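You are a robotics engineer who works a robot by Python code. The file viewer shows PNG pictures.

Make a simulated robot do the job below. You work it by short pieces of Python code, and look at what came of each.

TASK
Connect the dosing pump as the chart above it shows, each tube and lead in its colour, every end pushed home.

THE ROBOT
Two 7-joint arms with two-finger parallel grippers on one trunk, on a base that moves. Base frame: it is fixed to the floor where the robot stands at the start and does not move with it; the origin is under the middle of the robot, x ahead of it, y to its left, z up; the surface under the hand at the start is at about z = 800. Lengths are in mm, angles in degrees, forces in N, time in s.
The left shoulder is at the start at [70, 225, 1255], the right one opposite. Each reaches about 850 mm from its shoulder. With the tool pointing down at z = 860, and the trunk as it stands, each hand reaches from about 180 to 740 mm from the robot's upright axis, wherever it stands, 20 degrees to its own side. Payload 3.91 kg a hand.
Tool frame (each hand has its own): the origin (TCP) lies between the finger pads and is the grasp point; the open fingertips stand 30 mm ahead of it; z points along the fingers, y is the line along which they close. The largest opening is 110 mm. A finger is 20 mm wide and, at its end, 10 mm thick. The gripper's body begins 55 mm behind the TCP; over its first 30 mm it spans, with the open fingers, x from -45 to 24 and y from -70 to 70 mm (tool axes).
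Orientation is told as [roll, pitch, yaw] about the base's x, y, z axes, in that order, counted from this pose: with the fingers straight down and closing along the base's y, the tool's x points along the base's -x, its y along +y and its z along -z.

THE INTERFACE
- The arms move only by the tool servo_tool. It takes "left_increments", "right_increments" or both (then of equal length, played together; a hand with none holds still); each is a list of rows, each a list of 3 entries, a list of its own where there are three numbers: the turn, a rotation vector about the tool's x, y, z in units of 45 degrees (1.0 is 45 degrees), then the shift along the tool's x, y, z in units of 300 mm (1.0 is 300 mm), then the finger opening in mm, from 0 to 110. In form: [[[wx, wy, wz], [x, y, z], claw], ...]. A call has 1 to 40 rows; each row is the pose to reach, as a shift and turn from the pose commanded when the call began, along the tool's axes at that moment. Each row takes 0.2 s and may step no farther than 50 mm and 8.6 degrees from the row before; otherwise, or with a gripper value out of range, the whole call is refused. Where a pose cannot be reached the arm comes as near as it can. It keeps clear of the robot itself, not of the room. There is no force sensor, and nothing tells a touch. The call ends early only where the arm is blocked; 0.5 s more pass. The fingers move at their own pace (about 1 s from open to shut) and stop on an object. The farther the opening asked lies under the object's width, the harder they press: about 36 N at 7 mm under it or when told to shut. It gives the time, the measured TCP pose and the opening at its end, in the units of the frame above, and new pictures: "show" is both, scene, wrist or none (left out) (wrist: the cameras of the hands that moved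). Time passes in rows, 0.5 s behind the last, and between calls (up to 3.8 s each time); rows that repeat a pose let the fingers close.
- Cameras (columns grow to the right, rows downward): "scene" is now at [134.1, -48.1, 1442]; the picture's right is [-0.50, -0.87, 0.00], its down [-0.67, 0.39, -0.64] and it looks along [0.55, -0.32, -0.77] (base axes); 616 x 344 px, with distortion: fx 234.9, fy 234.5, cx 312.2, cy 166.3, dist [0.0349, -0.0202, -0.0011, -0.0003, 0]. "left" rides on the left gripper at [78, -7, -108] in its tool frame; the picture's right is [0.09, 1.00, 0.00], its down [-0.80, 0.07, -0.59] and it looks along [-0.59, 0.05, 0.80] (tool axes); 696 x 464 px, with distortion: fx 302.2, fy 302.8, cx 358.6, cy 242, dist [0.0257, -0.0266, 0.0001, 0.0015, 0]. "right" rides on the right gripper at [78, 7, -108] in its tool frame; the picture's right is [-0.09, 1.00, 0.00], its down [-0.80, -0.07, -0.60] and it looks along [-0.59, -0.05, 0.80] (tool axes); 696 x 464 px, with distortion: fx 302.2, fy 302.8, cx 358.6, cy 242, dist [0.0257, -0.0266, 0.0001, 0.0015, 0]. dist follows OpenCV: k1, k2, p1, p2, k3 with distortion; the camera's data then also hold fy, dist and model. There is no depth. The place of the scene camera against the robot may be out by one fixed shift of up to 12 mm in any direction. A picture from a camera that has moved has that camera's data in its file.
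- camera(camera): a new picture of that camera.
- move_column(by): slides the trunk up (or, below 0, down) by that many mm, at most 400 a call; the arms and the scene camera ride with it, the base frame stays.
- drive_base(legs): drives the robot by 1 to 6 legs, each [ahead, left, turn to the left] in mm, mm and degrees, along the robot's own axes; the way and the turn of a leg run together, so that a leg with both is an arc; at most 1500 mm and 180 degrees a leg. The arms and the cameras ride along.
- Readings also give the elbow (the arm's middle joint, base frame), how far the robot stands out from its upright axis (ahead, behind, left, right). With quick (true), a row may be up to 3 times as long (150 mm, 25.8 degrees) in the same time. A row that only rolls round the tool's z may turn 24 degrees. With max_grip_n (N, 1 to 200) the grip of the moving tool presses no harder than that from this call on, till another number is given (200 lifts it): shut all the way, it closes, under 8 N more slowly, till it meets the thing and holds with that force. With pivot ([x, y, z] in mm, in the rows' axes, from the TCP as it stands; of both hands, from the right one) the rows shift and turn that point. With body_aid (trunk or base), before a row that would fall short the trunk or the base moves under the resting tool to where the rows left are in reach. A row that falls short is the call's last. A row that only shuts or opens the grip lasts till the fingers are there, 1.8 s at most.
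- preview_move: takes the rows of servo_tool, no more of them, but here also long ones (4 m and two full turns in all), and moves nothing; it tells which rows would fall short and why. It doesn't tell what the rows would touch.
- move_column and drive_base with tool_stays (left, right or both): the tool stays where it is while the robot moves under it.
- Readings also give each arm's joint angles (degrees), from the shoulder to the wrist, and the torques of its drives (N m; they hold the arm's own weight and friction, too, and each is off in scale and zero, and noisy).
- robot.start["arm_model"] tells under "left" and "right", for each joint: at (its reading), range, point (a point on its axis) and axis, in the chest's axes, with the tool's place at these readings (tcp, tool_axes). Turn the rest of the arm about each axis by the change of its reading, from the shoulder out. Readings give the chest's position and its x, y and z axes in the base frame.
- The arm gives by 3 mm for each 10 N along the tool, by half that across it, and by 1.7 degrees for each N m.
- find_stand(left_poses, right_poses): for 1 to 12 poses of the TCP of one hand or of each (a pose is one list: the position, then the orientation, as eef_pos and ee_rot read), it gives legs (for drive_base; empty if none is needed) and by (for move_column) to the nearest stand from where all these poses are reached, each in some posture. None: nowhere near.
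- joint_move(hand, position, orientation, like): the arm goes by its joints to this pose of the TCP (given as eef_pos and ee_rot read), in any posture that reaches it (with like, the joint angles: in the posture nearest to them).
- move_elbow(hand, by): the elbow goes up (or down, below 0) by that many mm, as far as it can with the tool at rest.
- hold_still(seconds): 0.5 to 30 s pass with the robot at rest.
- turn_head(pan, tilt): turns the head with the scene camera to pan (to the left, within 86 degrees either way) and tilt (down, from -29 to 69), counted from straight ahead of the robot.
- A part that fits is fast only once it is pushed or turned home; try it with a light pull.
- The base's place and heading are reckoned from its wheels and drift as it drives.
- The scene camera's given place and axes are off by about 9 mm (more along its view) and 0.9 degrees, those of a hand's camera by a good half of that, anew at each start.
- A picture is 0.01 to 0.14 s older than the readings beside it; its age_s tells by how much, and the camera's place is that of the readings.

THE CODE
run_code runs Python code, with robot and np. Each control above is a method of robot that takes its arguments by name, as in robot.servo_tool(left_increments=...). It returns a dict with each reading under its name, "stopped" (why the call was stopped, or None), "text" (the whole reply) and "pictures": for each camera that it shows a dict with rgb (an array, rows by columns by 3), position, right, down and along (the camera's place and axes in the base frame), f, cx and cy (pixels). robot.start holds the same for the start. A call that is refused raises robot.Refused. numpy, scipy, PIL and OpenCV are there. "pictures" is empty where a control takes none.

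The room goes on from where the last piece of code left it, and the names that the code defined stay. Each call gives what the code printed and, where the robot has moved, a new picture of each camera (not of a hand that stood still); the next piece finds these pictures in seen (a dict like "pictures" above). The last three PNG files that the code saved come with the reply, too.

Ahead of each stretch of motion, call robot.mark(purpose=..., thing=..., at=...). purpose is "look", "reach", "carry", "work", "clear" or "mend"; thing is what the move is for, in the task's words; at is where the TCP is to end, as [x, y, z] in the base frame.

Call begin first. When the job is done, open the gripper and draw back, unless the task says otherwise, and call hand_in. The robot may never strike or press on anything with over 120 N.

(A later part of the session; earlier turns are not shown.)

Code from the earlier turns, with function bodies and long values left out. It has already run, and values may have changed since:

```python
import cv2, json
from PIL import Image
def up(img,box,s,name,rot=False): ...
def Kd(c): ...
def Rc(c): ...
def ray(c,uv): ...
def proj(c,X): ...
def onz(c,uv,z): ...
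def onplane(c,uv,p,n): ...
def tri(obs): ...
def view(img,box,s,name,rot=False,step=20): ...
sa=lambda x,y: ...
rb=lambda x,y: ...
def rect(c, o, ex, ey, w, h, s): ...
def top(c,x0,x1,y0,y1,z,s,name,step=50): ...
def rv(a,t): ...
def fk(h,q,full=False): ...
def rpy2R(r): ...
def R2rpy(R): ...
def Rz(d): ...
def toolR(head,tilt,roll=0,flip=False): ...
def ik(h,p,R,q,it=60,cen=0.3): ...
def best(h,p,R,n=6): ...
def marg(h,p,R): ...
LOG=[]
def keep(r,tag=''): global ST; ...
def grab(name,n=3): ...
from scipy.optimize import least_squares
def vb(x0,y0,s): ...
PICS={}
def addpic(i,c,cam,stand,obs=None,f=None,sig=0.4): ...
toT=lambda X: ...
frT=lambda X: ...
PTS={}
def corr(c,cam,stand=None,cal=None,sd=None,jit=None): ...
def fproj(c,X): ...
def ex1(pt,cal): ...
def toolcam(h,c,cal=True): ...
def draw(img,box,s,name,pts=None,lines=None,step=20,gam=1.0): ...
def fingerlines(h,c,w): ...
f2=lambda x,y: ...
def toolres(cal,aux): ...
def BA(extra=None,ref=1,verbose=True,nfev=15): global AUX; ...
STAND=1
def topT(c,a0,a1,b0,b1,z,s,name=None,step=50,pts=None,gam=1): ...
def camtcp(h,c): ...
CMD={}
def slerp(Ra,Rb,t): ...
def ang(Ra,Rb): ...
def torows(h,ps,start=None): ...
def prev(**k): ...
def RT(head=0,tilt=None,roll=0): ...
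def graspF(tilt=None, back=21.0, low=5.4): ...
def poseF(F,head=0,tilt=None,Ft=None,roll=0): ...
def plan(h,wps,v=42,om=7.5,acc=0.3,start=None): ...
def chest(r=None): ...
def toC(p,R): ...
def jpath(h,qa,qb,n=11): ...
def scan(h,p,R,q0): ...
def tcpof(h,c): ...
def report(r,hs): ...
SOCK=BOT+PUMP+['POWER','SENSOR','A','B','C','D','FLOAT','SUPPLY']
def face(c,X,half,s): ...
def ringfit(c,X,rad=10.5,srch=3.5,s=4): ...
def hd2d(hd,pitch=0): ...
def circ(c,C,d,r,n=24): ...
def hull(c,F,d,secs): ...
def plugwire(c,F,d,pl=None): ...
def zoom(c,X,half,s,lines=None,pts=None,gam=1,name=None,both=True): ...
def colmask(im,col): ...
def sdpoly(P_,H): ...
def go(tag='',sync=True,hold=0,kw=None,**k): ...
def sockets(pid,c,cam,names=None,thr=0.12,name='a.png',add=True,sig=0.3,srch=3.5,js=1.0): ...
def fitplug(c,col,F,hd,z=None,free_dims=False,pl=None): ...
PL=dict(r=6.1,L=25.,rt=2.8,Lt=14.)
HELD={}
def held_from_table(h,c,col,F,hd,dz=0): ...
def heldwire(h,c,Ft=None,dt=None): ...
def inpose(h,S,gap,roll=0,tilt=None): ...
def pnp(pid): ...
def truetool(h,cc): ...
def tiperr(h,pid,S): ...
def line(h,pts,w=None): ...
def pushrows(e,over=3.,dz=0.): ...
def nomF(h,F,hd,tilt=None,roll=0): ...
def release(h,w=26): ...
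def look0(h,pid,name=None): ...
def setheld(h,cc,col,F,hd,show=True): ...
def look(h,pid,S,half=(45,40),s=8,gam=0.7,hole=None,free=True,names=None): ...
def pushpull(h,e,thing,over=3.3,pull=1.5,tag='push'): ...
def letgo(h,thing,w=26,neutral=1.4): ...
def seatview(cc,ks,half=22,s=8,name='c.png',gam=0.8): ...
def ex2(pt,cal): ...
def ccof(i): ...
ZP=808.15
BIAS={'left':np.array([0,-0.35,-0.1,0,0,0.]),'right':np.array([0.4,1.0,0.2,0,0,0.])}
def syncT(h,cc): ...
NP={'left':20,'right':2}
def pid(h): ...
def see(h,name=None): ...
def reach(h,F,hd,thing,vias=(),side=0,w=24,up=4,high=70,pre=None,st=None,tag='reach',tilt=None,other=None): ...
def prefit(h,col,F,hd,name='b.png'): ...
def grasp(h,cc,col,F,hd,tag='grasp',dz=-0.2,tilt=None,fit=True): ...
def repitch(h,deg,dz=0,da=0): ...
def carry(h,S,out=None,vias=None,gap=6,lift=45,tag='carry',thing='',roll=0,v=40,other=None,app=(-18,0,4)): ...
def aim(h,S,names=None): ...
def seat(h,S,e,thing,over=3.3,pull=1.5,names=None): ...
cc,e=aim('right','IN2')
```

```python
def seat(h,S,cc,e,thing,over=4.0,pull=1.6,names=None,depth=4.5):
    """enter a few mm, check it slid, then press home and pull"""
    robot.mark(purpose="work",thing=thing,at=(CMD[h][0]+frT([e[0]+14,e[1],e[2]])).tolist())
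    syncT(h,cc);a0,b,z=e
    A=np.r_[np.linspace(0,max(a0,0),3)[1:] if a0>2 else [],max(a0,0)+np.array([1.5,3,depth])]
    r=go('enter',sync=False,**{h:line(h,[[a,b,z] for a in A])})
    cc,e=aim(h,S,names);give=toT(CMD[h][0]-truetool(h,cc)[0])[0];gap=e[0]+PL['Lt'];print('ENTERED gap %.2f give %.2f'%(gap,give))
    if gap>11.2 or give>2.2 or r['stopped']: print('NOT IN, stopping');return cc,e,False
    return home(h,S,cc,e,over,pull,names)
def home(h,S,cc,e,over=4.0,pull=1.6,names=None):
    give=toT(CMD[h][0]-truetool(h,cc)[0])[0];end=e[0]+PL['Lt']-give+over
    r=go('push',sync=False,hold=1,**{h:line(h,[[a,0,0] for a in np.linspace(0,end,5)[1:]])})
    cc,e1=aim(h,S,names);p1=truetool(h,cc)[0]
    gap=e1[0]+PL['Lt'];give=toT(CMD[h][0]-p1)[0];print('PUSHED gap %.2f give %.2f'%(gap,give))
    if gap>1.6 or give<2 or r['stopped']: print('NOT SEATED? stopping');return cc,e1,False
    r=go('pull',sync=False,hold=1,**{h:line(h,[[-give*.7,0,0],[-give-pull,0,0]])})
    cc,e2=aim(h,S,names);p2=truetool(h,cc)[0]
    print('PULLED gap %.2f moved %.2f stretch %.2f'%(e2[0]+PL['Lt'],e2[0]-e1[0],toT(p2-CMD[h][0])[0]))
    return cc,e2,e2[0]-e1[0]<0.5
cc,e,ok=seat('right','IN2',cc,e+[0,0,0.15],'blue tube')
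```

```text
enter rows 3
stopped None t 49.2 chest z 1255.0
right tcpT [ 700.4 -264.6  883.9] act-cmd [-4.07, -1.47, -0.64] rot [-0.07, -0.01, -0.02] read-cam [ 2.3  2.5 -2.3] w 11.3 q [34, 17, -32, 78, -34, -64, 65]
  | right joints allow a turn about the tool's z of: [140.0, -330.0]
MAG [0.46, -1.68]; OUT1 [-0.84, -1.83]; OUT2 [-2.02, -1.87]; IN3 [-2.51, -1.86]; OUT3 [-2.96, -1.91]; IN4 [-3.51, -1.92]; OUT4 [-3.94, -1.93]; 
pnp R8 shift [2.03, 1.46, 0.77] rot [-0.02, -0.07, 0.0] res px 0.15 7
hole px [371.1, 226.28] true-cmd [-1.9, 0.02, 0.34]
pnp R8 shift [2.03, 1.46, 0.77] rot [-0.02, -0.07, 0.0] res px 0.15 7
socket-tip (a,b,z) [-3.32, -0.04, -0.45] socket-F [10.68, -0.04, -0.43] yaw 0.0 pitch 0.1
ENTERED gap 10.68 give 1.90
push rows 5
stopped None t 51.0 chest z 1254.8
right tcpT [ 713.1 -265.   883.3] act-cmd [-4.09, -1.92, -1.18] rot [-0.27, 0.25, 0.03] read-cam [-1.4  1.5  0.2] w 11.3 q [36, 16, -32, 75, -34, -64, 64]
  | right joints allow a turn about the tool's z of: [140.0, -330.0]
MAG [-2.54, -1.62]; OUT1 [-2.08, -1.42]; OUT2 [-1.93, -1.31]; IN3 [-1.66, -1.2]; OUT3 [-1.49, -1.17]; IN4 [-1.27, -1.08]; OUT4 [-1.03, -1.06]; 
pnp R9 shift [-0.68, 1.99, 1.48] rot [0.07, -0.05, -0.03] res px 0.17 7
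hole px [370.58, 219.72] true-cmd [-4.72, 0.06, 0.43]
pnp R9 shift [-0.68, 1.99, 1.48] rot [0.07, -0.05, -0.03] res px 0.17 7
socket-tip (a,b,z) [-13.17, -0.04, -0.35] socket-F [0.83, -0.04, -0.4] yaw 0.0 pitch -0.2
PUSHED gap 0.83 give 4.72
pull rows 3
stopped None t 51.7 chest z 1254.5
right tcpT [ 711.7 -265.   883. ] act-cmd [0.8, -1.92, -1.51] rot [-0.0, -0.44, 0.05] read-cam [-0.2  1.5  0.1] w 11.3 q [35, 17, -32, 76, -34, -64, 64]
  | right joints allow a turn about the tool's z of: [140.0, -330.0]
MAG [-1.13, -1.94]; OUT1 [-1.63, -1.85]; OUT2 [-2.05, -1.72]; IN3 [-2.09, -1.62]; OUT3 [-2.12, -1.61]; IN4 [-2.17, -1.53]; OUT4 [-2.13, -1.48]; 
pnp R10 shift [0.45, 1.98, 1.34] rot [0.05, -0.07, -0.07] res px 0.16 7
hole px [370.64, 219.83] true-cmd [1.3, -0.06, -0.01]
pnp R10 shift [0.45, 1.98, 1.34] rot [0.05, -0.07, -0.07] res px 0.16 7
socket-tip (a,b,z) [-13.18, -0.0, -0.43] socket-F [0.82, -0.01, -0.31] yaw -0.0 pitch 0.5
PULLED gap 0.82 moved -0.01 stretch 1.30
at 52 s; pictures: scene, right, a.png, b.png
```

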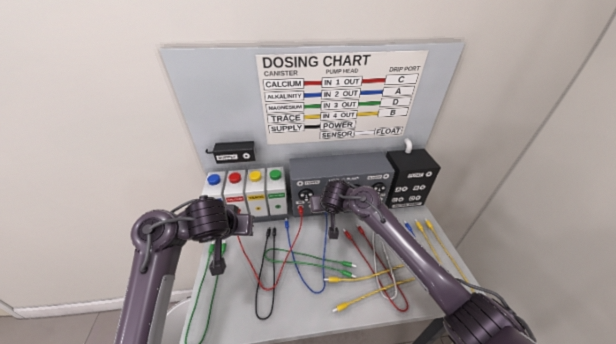

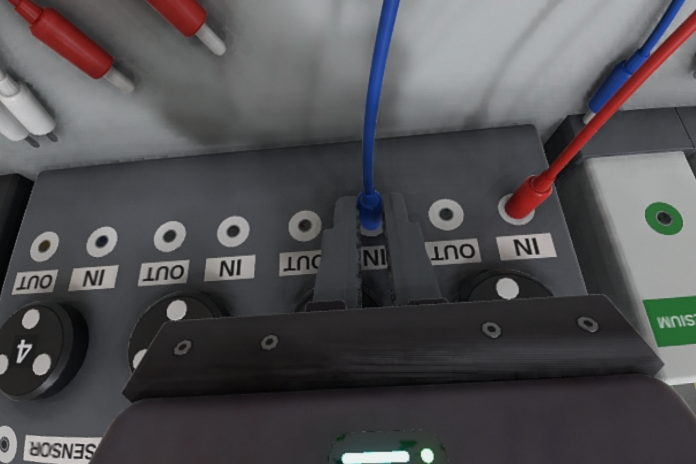

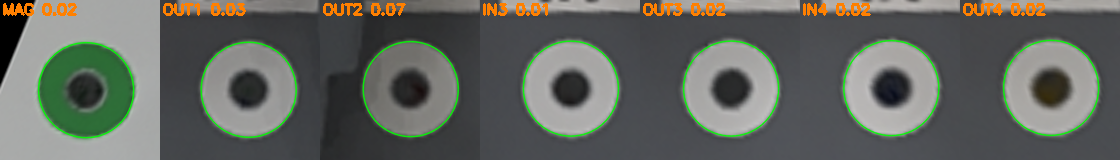

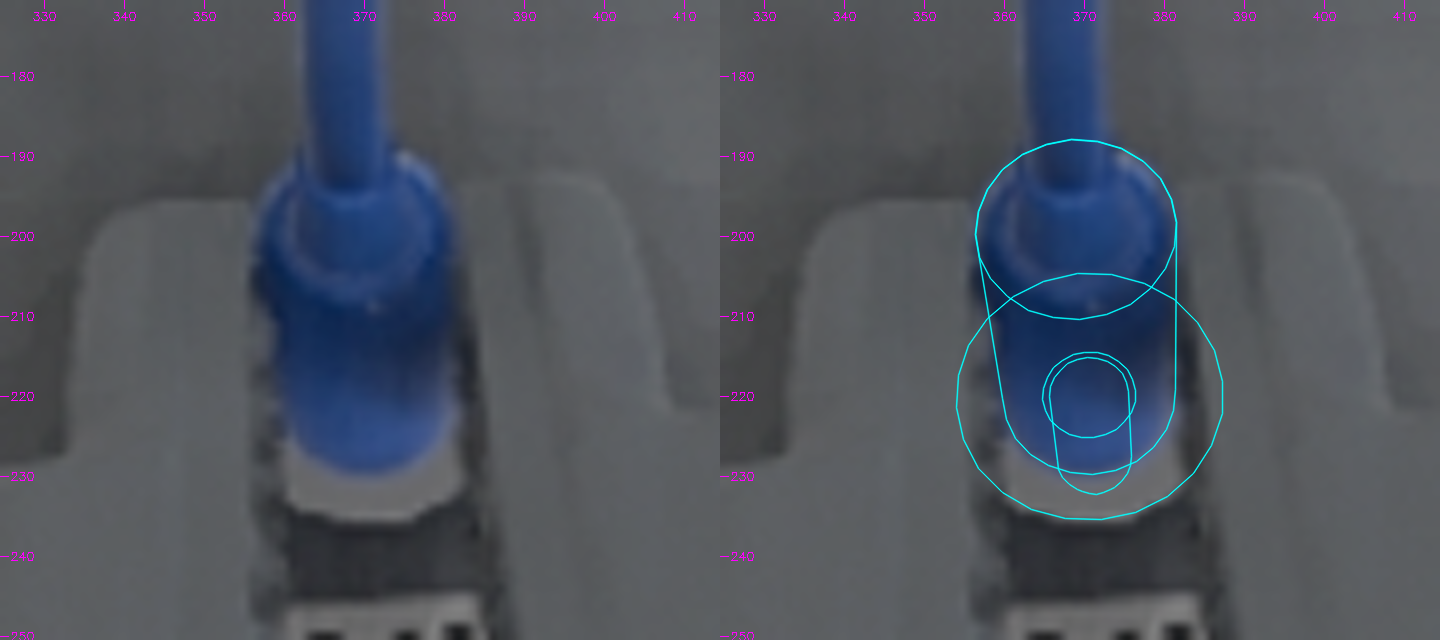

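```python
BIAS['right']=np.array([0.3,1.4,1.2,0,-0.05,0])
ccR=cc
seatview(ccof('R10'),['IN1'],30,11)
ccL=see('left');o=fitplug(ccL,'blue',[715,-135,ZP],10);print(o)
topT(ccL,600,760,-200,0,ZP,5,'a.png',step=20)
view(grab('scene')['rgb'],(180,150,400,344),6,'b.png')
```

```text
ALK [1.09, 0.29]; MAG [0.8, 0.58]; OUT1 [1.02, 0.72]; OUT3 [1.39, 0.82]; 
pnp L21 shift [0.28, -0.62, -0.44] rot [0.02, 0.02, -0.08] res px 0.09 4
L21 true-cmd [0.57, 1.27, -0.98]
(array([ 727.4, -132.3,  808.1]), 3.8, 0.062, array([ 6.1, 25. ]))
at 52 s; pictures: c.png, a.png, b.png
```

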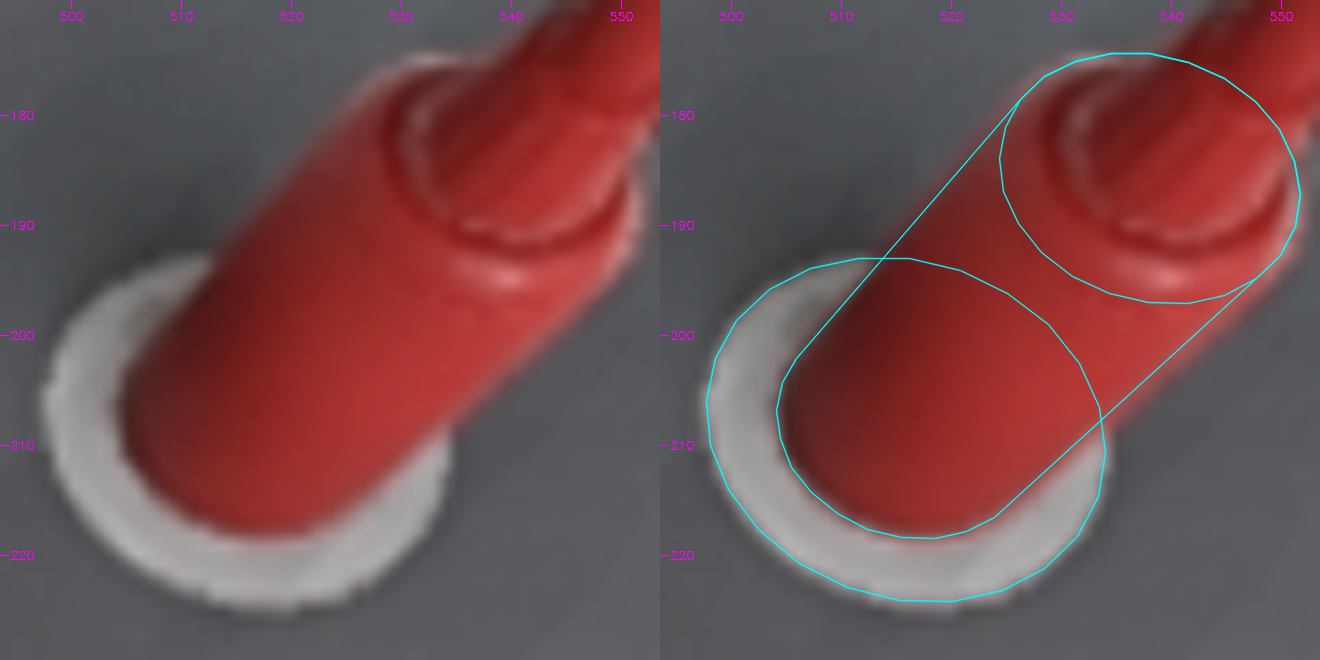

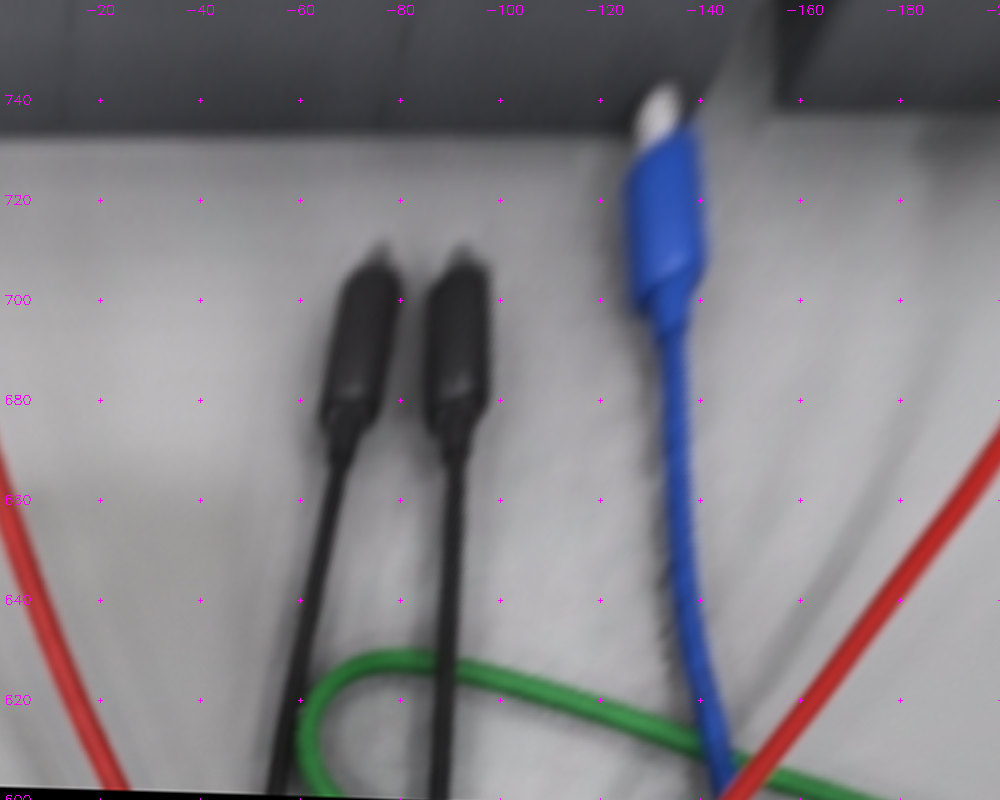

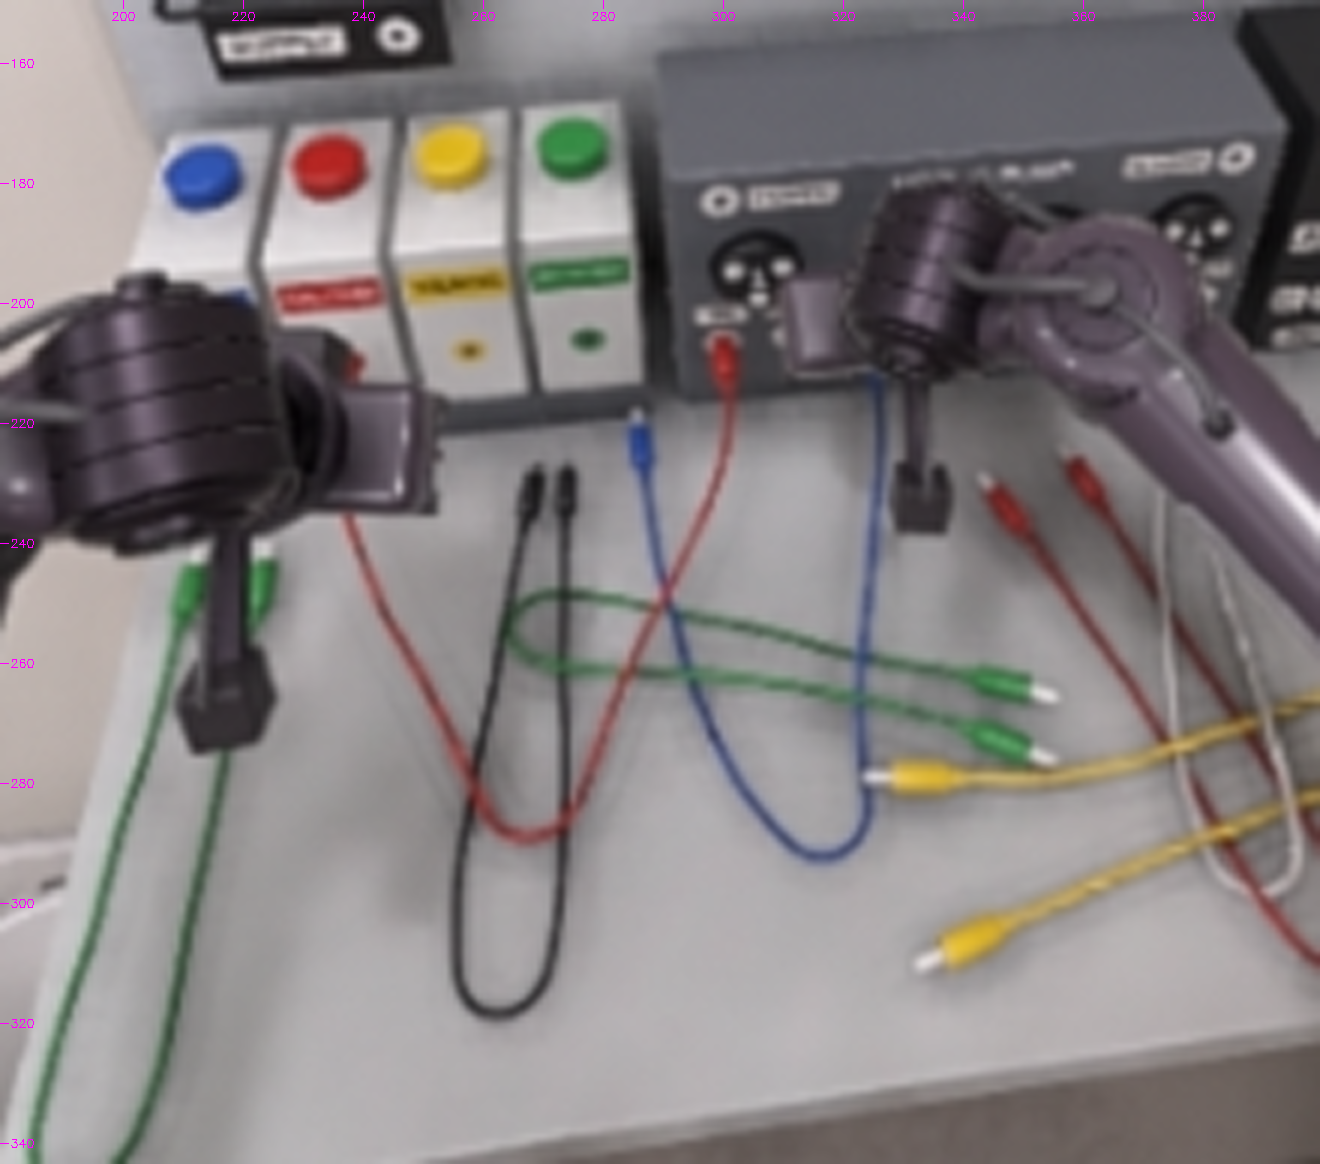

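```python
syncT('left',ccL)
pre,st=letgo('right','blue tube',w=24,neutral=1.3)
pk,Rk=poseF([620,-470,935],0)
psR=pre+plan('right',[(st[0]+frT([-20,0,28]),st[1],24,15,20),(st[0]+frT([-45,-40,55]),st[1],24,30),(pk,Rk,24)],start=st)
FB1=o[0];hd=3.8
wait=[(CMD['left'][0],CMD['left'][1],26)]*6
r=reach('left',FB1,hd,'blue tube',high=85,pre=wait,other=dict(right=psR))
cc,F,hd=prefit('left','blue',FB1,hd)
ccR=see('right');syncT('right',ccR);seatview(ccR,['IN2','IN1'],22,8)
```

```text
reach rows 16
stopped None t 56.4 chest z 1254.1
left tcpT [ 697.  -136.7  840.6] act-cmd [-2.04, -2.45, 3.11] rot [-0.28, 0.22, 0.09] read-cam [ 0.  -1.5 -2.3] w 23.4 q [43, 5, -52, 61, -25, -64, 77]
right tcpT [ 588.6 -471.8  959.9] act-cmd [-2.98, -1.83, -0.4] rot [-0.21, -0.17, 0.14] read-cam [-0.1  1.1 -0. ] w 24.3 q [24, -12, 43, 105, -80, -93, 35]
  | left joints allow a turn about the tool's z of: [350.0, -120.0]
  | right joints allow a turn about the tool's z of: [10.0, -210.0]

L22 true-cmd [-1.98, -2.8, 3.01]
plug (array([ 729. , -131.3,  808.1]), 2.9, 0.092)
OUT1 [-1.02, -0.99]; OUT2 [-1.29, -0.9]; IN3 [-1.45, -0.75]; OUT3 [-1.38, -0.77]; OUT4 [-1.47, -0.64]; B [-1.57, -0.58]; C [-1.62, -0.55]; D [-1.61, -0.44]; 
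pnp R11 shift [0.28, 1.63, 0.58] rot [0.04, 0.01, -0.05] res px 0.08 8
R11 true-cmd [-2.71, -0.27, 0.16]
at 56 s; pictures: scene, right, left, b.png, c.png
```

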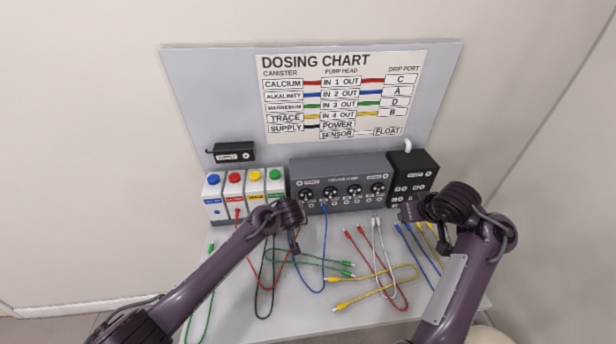

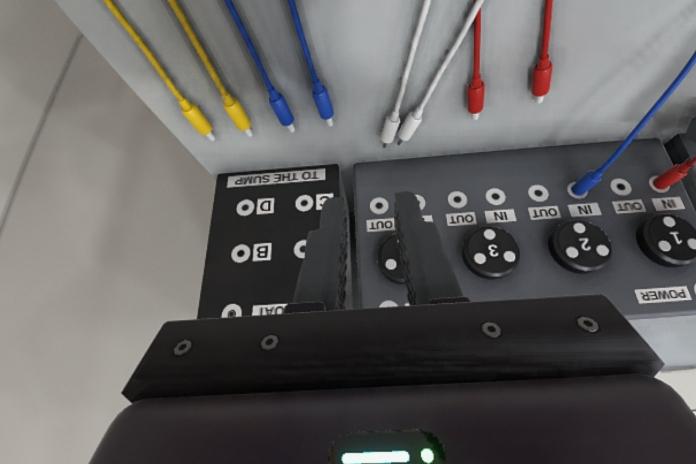

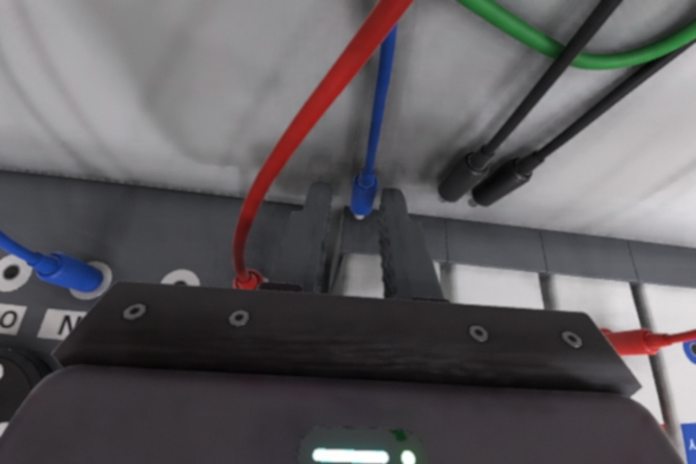

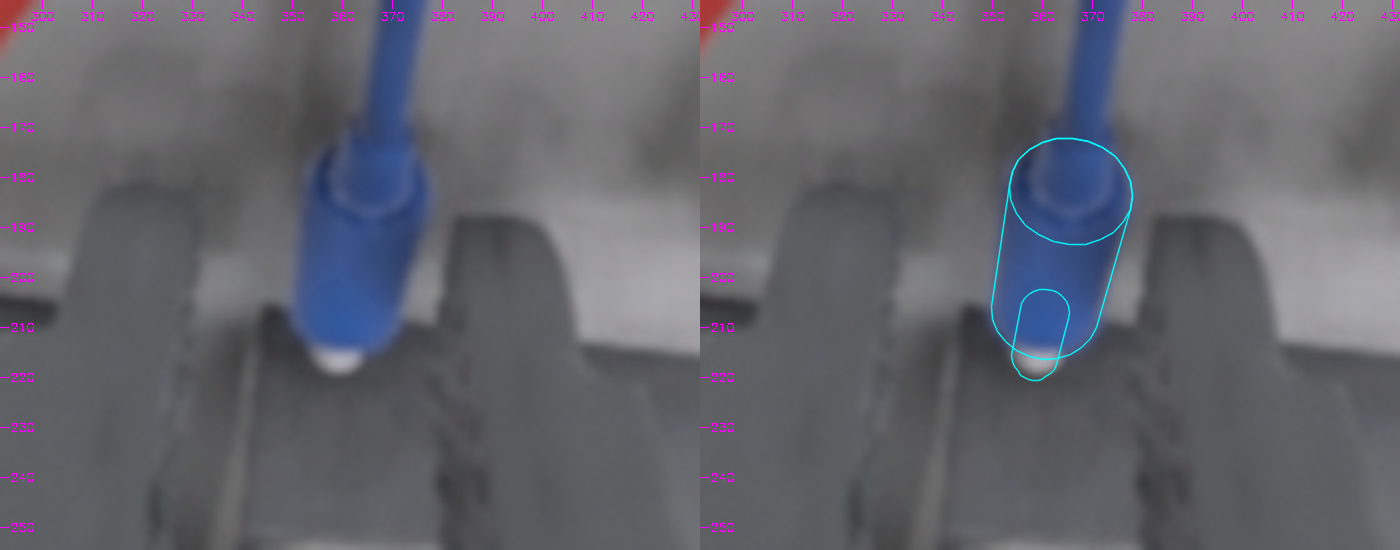

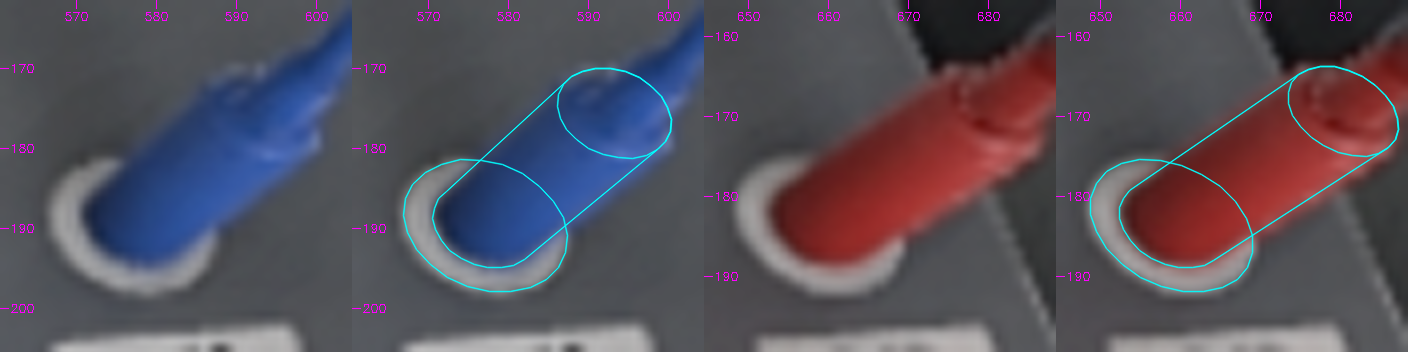

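```python
def anchor(cc,Ffit,Fknown,k=0.8):
    d=frT(np.array(Fknown)-np.array(Ffit));d[2]=0;v=frT(Ffit)-cc['position'];v/=np.linalg.norm(v);d=(d-v*(d@v))*k
    c2=dict(cc);c2['position']=cc['position']+d;print('anchor shift',np.round(toT(d),2).tolist());return c2
cc=anchor(cc,F,FB1);o=fitplug(cc,'blue',FB1,hd);print(o)
cc=grasp('left',cc,'blue',o[0],o[1])
```

```text
anchor shift [-0.21, -0.73, -0.56]
(array([ 727.8, -132.1,  808.1]), 3.0, 0.088, array([ 6.1, 25. ]))
grasp rows 5
stopped None t 58.0 chest z 1254.1
left tcpT [ 700.9 -132.7  833.7] act-cmd [1.49, 0.91, 0.4] rot [-0.22, -0.0, -0.01] read-cam [-1.3 -1.2 -0.6] w 11.3 q [43, 5, -52, 60, -24, -62, 76]
  | left joints allow a turn about the tool's z of: [340.0, -110.0]

L23 true-cmd [1.55, 0.57, 0.3]
held (array([ 728.2, -131.8,  808.1]), 2.6, 0.089) Ft [-9.7 -0.1 36. ] dt [-0.848, -0.007, 0.53]
at 58 s; pictures: scene, left, b.png
```

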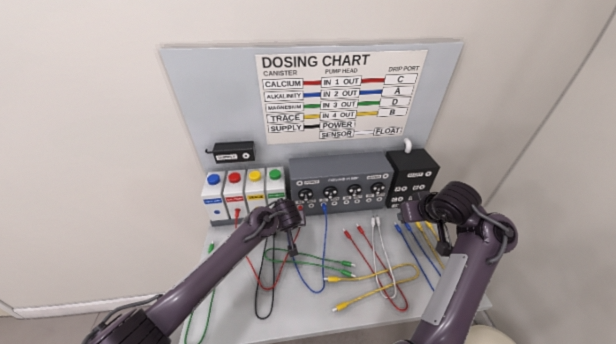

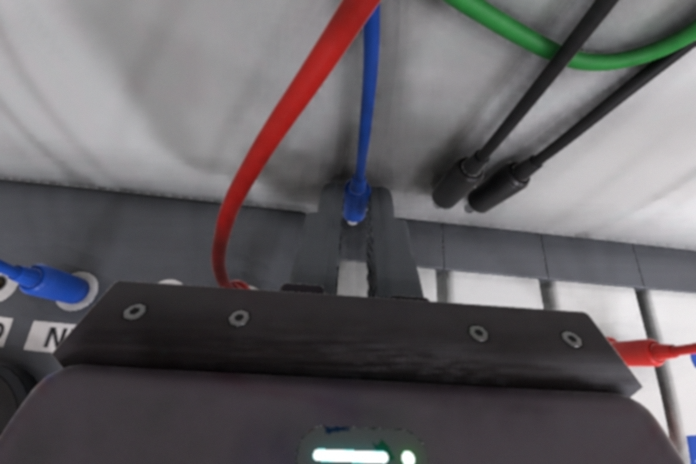

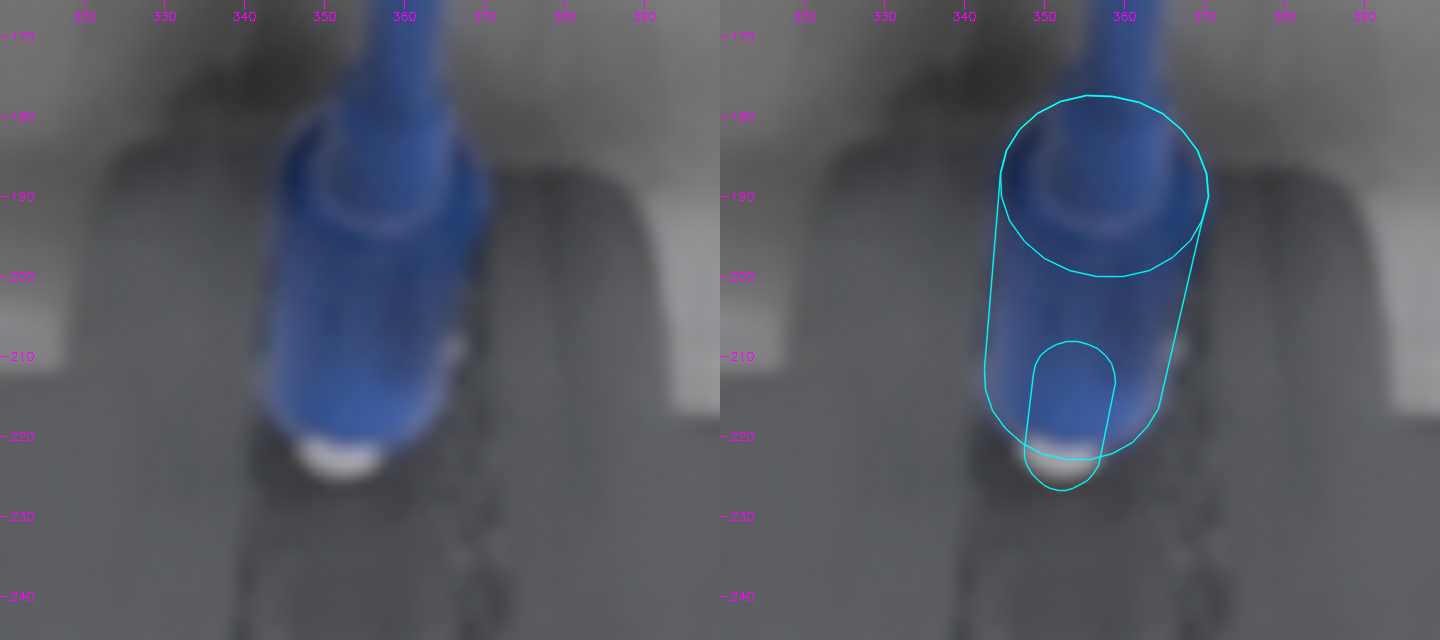

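```python
syncT('left',cc);repitch('left',-0.5,dz=-0.6)
def viaF(h,F,hd=0,blend=30,v=None):
    Ft,dt=HELD[h];R=RT(hd,np.degrees(np.arctan2(dt[2],-dt[0])));w=(frT(F)-R@Ft,R,2,blend);return w+(v,) if v else w
r=carry('left','ALK',out=[[-8,2,14]],vias=[viaF('left',[708,-95,895]),viaF('left',[703,60,905])],thing='blue tube',gap=4,app=(-14,0,8))
cc,e=aim('left','ALK')
```

```text
held now [-9.2 -0.1 36.7] [-0.843, -0.007, 0.537]
carry rows 11
stopped None t 61.4 chest z 1254.8
left tcpT [694.6  86.3 896.5] act-cmd [-1.47, 2.99, -0.7] rot [-0.35, 0.38, 0.13] read-cam [ 0.2  0.2 -1.4] w 11.3 q [30, 24, -18, 82, -50, -62, 67]
  | left joints allow a turn about the tool's z of: [320.0, -180.0]
TRACE [1.14, 0.52]; MAG [1.48, 0.54]; 
pnp L24 shift [-0.44, -0.54, -0.2] rot [-0.0, 0.02, -0.06] res px 0.04 2
hole px [348.23, 228.04] true-cmd [-1.89, 2.13, -1.04]
pnp L24 shift [-0.44, -0.54, -0.2] rot [-0.0, 0.02, -0.06] res px 0.04 2
socket-tip (a,b,z) [6.08, -1.93, 1.33] socket-F [20.08, -2.01, 1.23] yaw -0.3 pitch -0.4
at 62 s; pictures: scene, left, a.png, b.png
```

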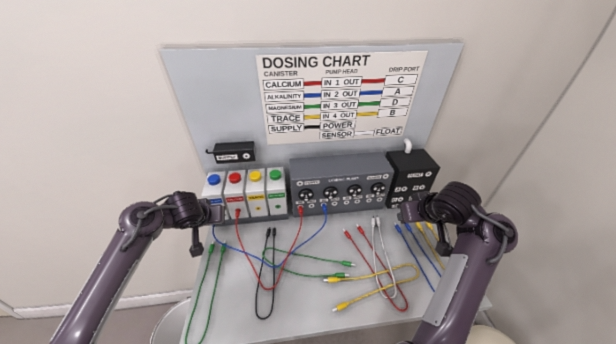

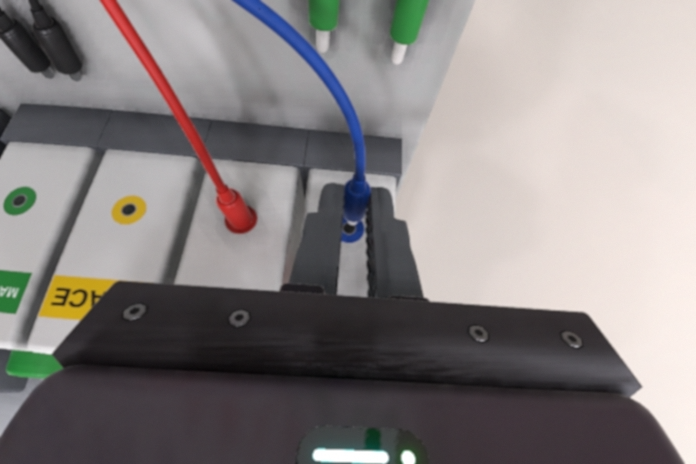

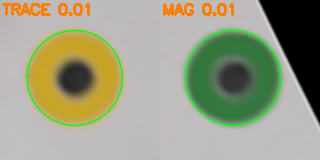

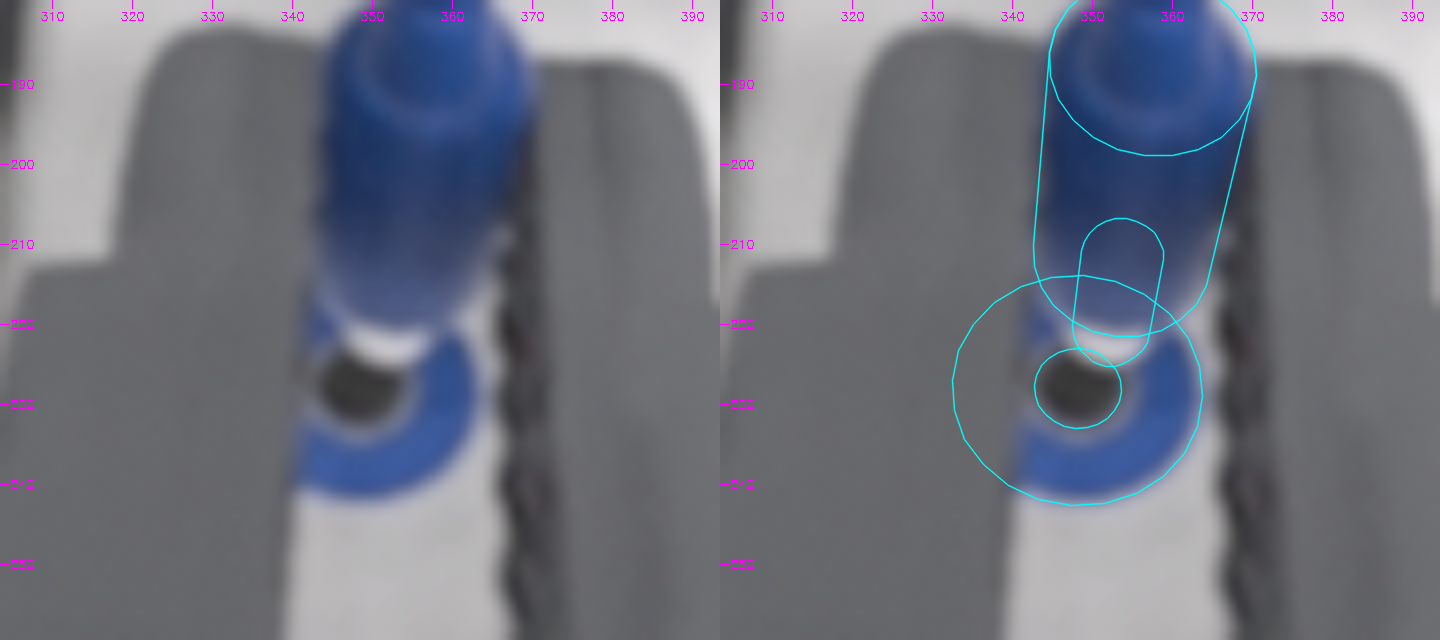

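```python
import io,contextlib
def quiet(f,*a,**k):
    s=io.StringIO()
    try:
        with contextlib.redirect_stdout(s): return f(*a,**k)
    finally:
        for l in s.getvalue().split('\n'):
            if l.startswith(('socket-tip','ENT','PUSH','PULL','NOT','PREV','MOUTH')) or (l.startswith('stopped') and 'None' not in l): print(l)
def plugin(h,S,cc,e,thing,names=None,off=(0,0),**k):
    off=np.array([0,*off])
    robot.mark(purpose="work",thing=thing,at=(CMD[h][0]+frT([e[0]+14,e[1],e[2]])).tolist())
    for it in range(2):
        e=e+off
        if np.hypot(e[1],e[2])<0.55 and e[0]<2.5: break
        syncT(h,cc);a=max(0,e[0]-0.3)
        go('mouth',sync=False,**{h:line(h,[[a*.5,e[1]*.8,e[2]*.8],[a,e[1],e[2]]])})
        cc,e=aim(h,S,names);Image.open('b.png').save('c.png')
        if it==0 and np.hypot(*(e+off)[1:])<0.8: e=e+off;break
    else: e=e+off
    print('MOUTH',np.round(e,2).tolist())
    if np.hypot(e[1],e[2])>1.0: print('NOT ALIGNED');return cc,e,False
    return seat(h,S,cc,e,thing,names=names,**k)
cc,e,ok=quiet(plugin,'left','ALK',cc,e,'blue tube');print(ok)
```

```text
socket-tip (a,b,z) [-0.67, 0.76, 0.27] socket-F [13.33, 0.69, 0.21] yaw -0.3 pitch -0.3
socket-tip (a,b,z) [0.12, -1.24, 0.3] socket-F [14.12, -1.31, 0.23] yaw -0.3 pitch -0.3
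MOUTH [0.12, -1.24, 0.3]
NOT ALIGNED
False
at 64 s; pictures: scene, left, a.png, b.png, c.png
```

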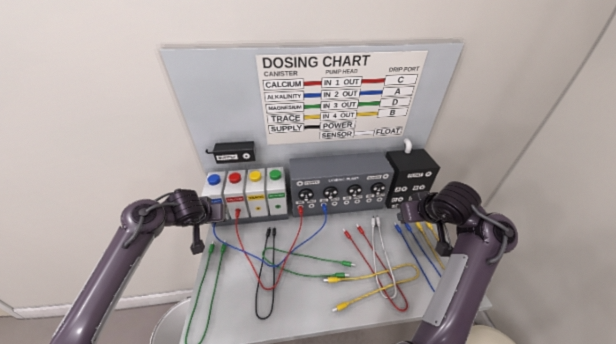

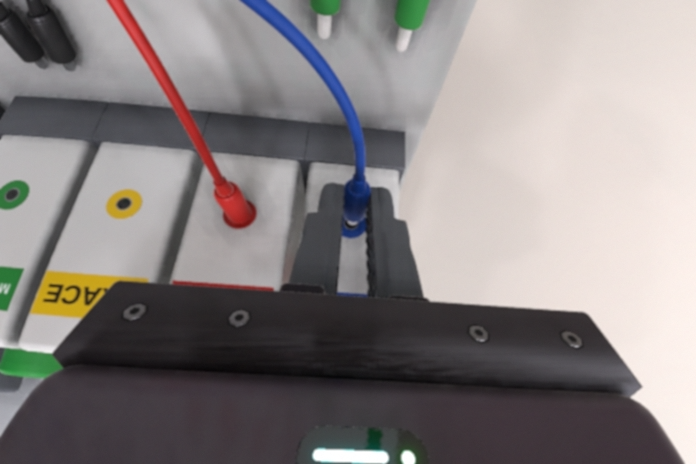

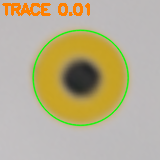

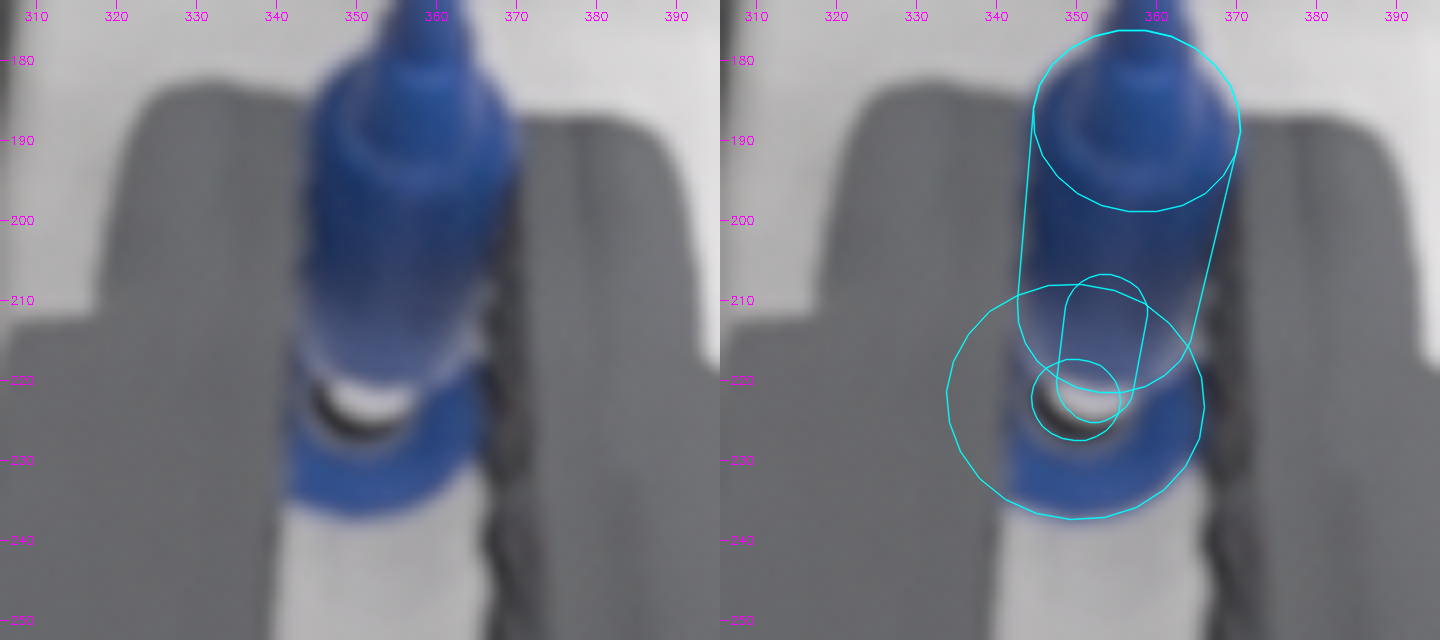

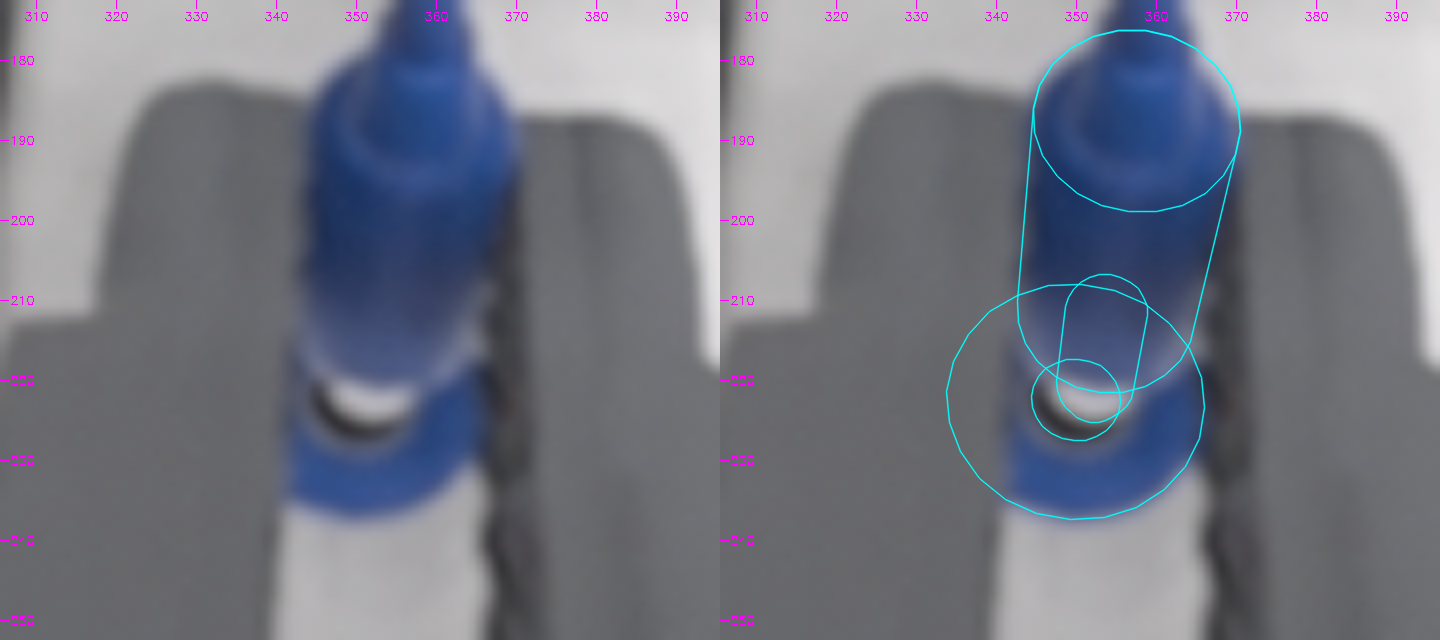

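```python
DONE={'CALC','IN1','IN2'};HOLD={'left':True,'right':False}
def occl(c,cc,h,w,held):
    H,W=c['rgb'].shape[:2];m=np.full((H,W),255,'u1')
    def fill(P_,g=1.2):
        t=np.zeros((H,W),'u1');cv2.fillConvexPoly(t,np.round(cv2.convexHull(np.array(P_,'f4'))[:,0]*16).astype('i4'),255,cv2.LINE_8,4)
        k=int(2*round(g)+1);m[cv2.dilate(t,np.ones((k,k),'u1'))>0]=0
    if h!='scene':
        tc=toolcam(h,c)
        for sg in(1,-1):
            y=w/2+0.3
            fill(fproj(tc,np.array([[x,sg*yy,z] for x in(-10,10) for yy in(y,y+11.5) for z in(0,30)],float)),2)
            fill(fproj(tc,np.array([[x,sg*yy,z] for x in(-11,11) for yy in(y,y+18) for z in(-45,9)],float)),2)
        fill([(45,352),(115,278),(592,309),(642,385),(700,470),(0,470)] if h=='left' else [(120,385),(165,318),(605,291),(668,365),(700,470),(70,470)],2)
        if held:
            Ft,dt=HELD[h];fill(hull(tc,Ft,dt,[(0,6.4),(-35,6.4)]),1);fill(hull(tc,Ft,dt,[(0,3.1),(13.5,3.0)]),1)
    n=frT([1,0,0])
    for k in DONE:
        v=PTS[k]-cc['position']
        if v@cc['along']>0.5*np.linalg.norm(v): fill(hull(cc,PTS[k],n,[(0,6.6),(-26,6.6),(-45,5)]),1)
    return m
def ringfit2(c,m,X,rad=11.5,srch=2.0,s=4):
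    half=rad+srch+1;im=face(c,X,half,s).astype('f4');n=im.shape[0]
    mk=face(dict(c,rgb=m),X,half,s)>250
    I,J=np.meshgrid(np.arange(n)/s-half,np.arange(n)/s-half);F=im[mk];I=I[mk];J=J[mk]
    r0=np.hypot(I,J);cov=((r0>8)&(r0<11)).sum()/(np.pi*(121-64)*s*s)
    if cov<0.14: return None
    def cost(d):
        r=np.hypot(I-d[0],J-d[1]);w=np.clip(rad-r,0,1);k_=w>0;r=r[k_]*2;f=F[k_];w=w[k_];k=r.astype(int);t=r-k;N=int(rad*2)+2
        den=np.bincount(k,w*(1-t),N)+np.bincount(k+1,w*t,N)+1e-9
        pr=np.stack([(np.bincount(k,w*(1-t)*f[:,j],N)+np.bincount(k+1,w*t*f[:,j],N))/den for j in range(3)],1)
        e=f-pr[k]*(1-t)[:,None]-pr[k+1]*t[:,None];mu=(f*w[:,None]).sum(0)/w.sum()
        return (w*(e**2).sum(1)).sum()/((w*((f-mu)**2).sum(1)).sum()+1e-6),pr
    from scipy.optimize import minimize
    def edge(pr):
        g=np.linalg.norm(np.diff(pr,axis=0),axis=1)[15:22]**2;return float((g*(np.arange(15,22)+.5)/2).sum()/g.sum())
    def tot(d):
        q,pr=cost(d);return q+(0.05*(edge(pr)-9.45)**2 if cov<0.6 else 0)
    g=np.arange(-srch,srch+.1,1.);b=min(((tot((x,y)),x,y) for x in g for y in g))
    o=minimize(tot,b[1:],method='Nelder-Mead',options=dict(xatol=.02,fatol=1e-4,initial_simplex=np.array(b[1:])+np.array([[0,0],[.5,0],[0,.5]])))
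    im[~mk]=im[~mk]*.5+np.array([60,0,60])
    return np.array(X)+frT([0,-o.x[0],-o.x[1]]),o.fun,np.clip(im,0,255).astype('u1'),o.x+half,cov,F[r0<rad].std(0).max()
def pnp2(i,verbose=True):
    d=PICS[i];ks=list(d['obs']);h=d['cam'];pr=BIAS.get(h,np.zeros(6))
    if not ks: d['jit']=pr.copy();return corr(d['c'],h,d['stand'],jit=pr)
    X=np.array([PTS[k] for k in ks]);U=np.array([d['obs'][k] for k in ks]);sg=np.array([[d.get('osig',{}).get(k,0.15)] for k in ks])
    def res(j): return np.r_[((fproj(corr(d['c'],h,d['stand'],jit=j),X)-U)/sg).ravel(),(j-pr)/PRI]
    o=least_squares(res,pr,loss='soft_l1',f_scale=1.5);d['jit']=o.x
    if verbose: print('pnp',i,'shift',np.round(toT(o.x[:3]),2).tolist(),'rot',np.round(toT(o.x[3:]),2).tolist(),{k:round(float(v),2) for k,v in zip(ks,np.linalg.norm(o.fun[:-6].reshape(-1,2)*sg,axis=1))})
    return corr(d['c'],h,d['stand'],jit=o.x)
PRI=np.array([1.2,1.2,1.2,.12,.12,.12])
def locate(i,c,h,w=None,held=None,name='a.png',names=None,srch=3.):
    w=ST.get(h+'_width',0) if w is None else w;held=HOLD.get(h,False) if held is None else held
    PICS.pop(i,None);addpic(i,c,h,STAND,sig=0.3);d=PICS[i];d['js']=1.3;d['osig']={};cc=corr(c,h,STAND,jit=BIAS.get(h))
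    for it in range(2):
        m=occl(c,cc,h,w,held);tiles=[];d['obs']={}
        for k in names or SOCK:
            uv=fproj(cc,PTS[k])[0];H,W=m.shape;v=PTS[k]-cc['position']
            if not(2<uv[0]<W-2 and 2<uv[1]<H-2) or v@cc['along']<0.55*np.linalg.norm(v): continue
            o=ringfit2(cc,m,PTS[k],srch=srch if it==0 else 1.)
            if o is None: continue
            X,q,im,ce,cov,sd=o;ok=q<(0.07 if cov>.6 else 0.16) and sd>10 and np.linalg.norm(X-PTS[k])<(srch+1.5 if it==0 else 1.8)
            t=cv2.resize(im,(140,140),interpolation=cv2.INTER_CUBIC);sc=140/im.shape[0]*4
            cv2.circle(t,tuple(int(round(v*sc*16)) for v in ce),int(9.5*sc*16),(0,255,0) if ok else (255,0,255),1,cv2.LINE_AA,4);cv2.putText(t,'%s %.2f'%(k,q),(2,14),0,.45,(255,128,0),2);tiles.append(t)
            if ok: d['obs'][k]=fproj(cc,X)[0];d['osig'][k]=0.12 if cov>.85 else (0.22 if cov>.45 else 0.4)
        cc=pnp2(i,it==1)
    if tiles and name:
        while len(tiles)%10 and len(tiles)>10: tiles.append(tiles[0]*0)
        Image.fromarray(np.vstack([np.hstack(tiles[j:j+10]) for j in range(0,len(tiles),10)])).save(name)
    return cc
def see(h,name=None):
    i=pid(h);cc=locate(i,grab(h),h,name=name);print(i,'true-cmd',np.round(toT(truetool(h,cc)[0]-CMD[h][0]),2).tolist());return cc
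def tipe(h,cc,S):
    p,R=truetool(h,cc);Ft,dt=HELD[h];F=p+R@Ft;d=R@dt;tip=F+d*PL['Lt'];e=toT(PTS[S]-tip);dd=toT(d)
    print('socket-tip',S,np.round(e,2).tolist(),'socket-F',np.round(toT(PTS[S]-F),2).tolist(),'yaw %.1f pitch %.1f'%(np.degrees(np.arctan2(dd[1],dd[0])),np.degrees(np.arcsin(dd[2]))),'n',len(PICS[h[0].upper()+str(NP[h])]['obs']));return e
def aim(h,S,names=None):
    i=pid(h);c=grab(h);cc=locate(i,c,h,names=names);n=frT([1,0,0])
    zoom(cc,PTS[S]+frT([-10,0,0]),(45,40),8,heldwire(h,c)+[circ(cc,PTS[S],n,9.5),circ(cc,PTS[S],n,3.3)],name='b.png',gam=0.7)
    return cc,tipe(h,cc,S)
for i in('L24','L25','L26'):
    cc=locate(i,PICS[i]['c'],'left',name='c.png');tipe('left',cc,'ALK')
cc,e=aim('left','ALK')
```

```text
pnp L24 shift [-0.46, -0.54, -0.14] rot [0.03, 0.01, -0.06] {'ALK': 0.17, 'TRACE': 0.03, 'MAG': 0.02}
socket-tip ALK [6.08, -1.96, 1.24] socket-F [20.08, -2.03, 1.14] yaw -0.3 pitch -0.4 n 1
pnp L25 shift [0.02, 0.39, 0.32] rot [-0.03, -0.01, -0.01] {'ALK': 0.13, 'CALC': 0.13, 'TRACE': 0.06, 'MAG': 0.11}
socket-tip ALK [-0.33, 0.43, 0.1] socket-F [13.67, 0.35, 0.03] yaw -0.3 pitch -0.3 n 1
pnp L26 shift [0.3, -0.02, -0.61] rot [-0.02, 0.01, -0.03] {'ALK': 0.16, 'CALC': 0.11, 'TRACE': 0.07, 'MAG': 0.14}
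socket-tip ALK [-0.12, -1.13, 0.44] socket-F [13.88, -1.21, 0.36] yaw -0.3 pitch -0.3 n 4
pnp L27 shift [0.3, -0.09, -0.65] rot [-0.02, 0.01, -0.05] {'ALK': 0.19, 'CALC': 0.1, 'TRACE': 0.08, 'MAG': 0.15}
socket-tip ALK [-0.24, -0.95, 0.47] socket-F [13.76, -1.03, 0.4] yaw -0.3 pitch -0.3 n 4
at 64 s; pictures: c.png, a.png, b.png
```

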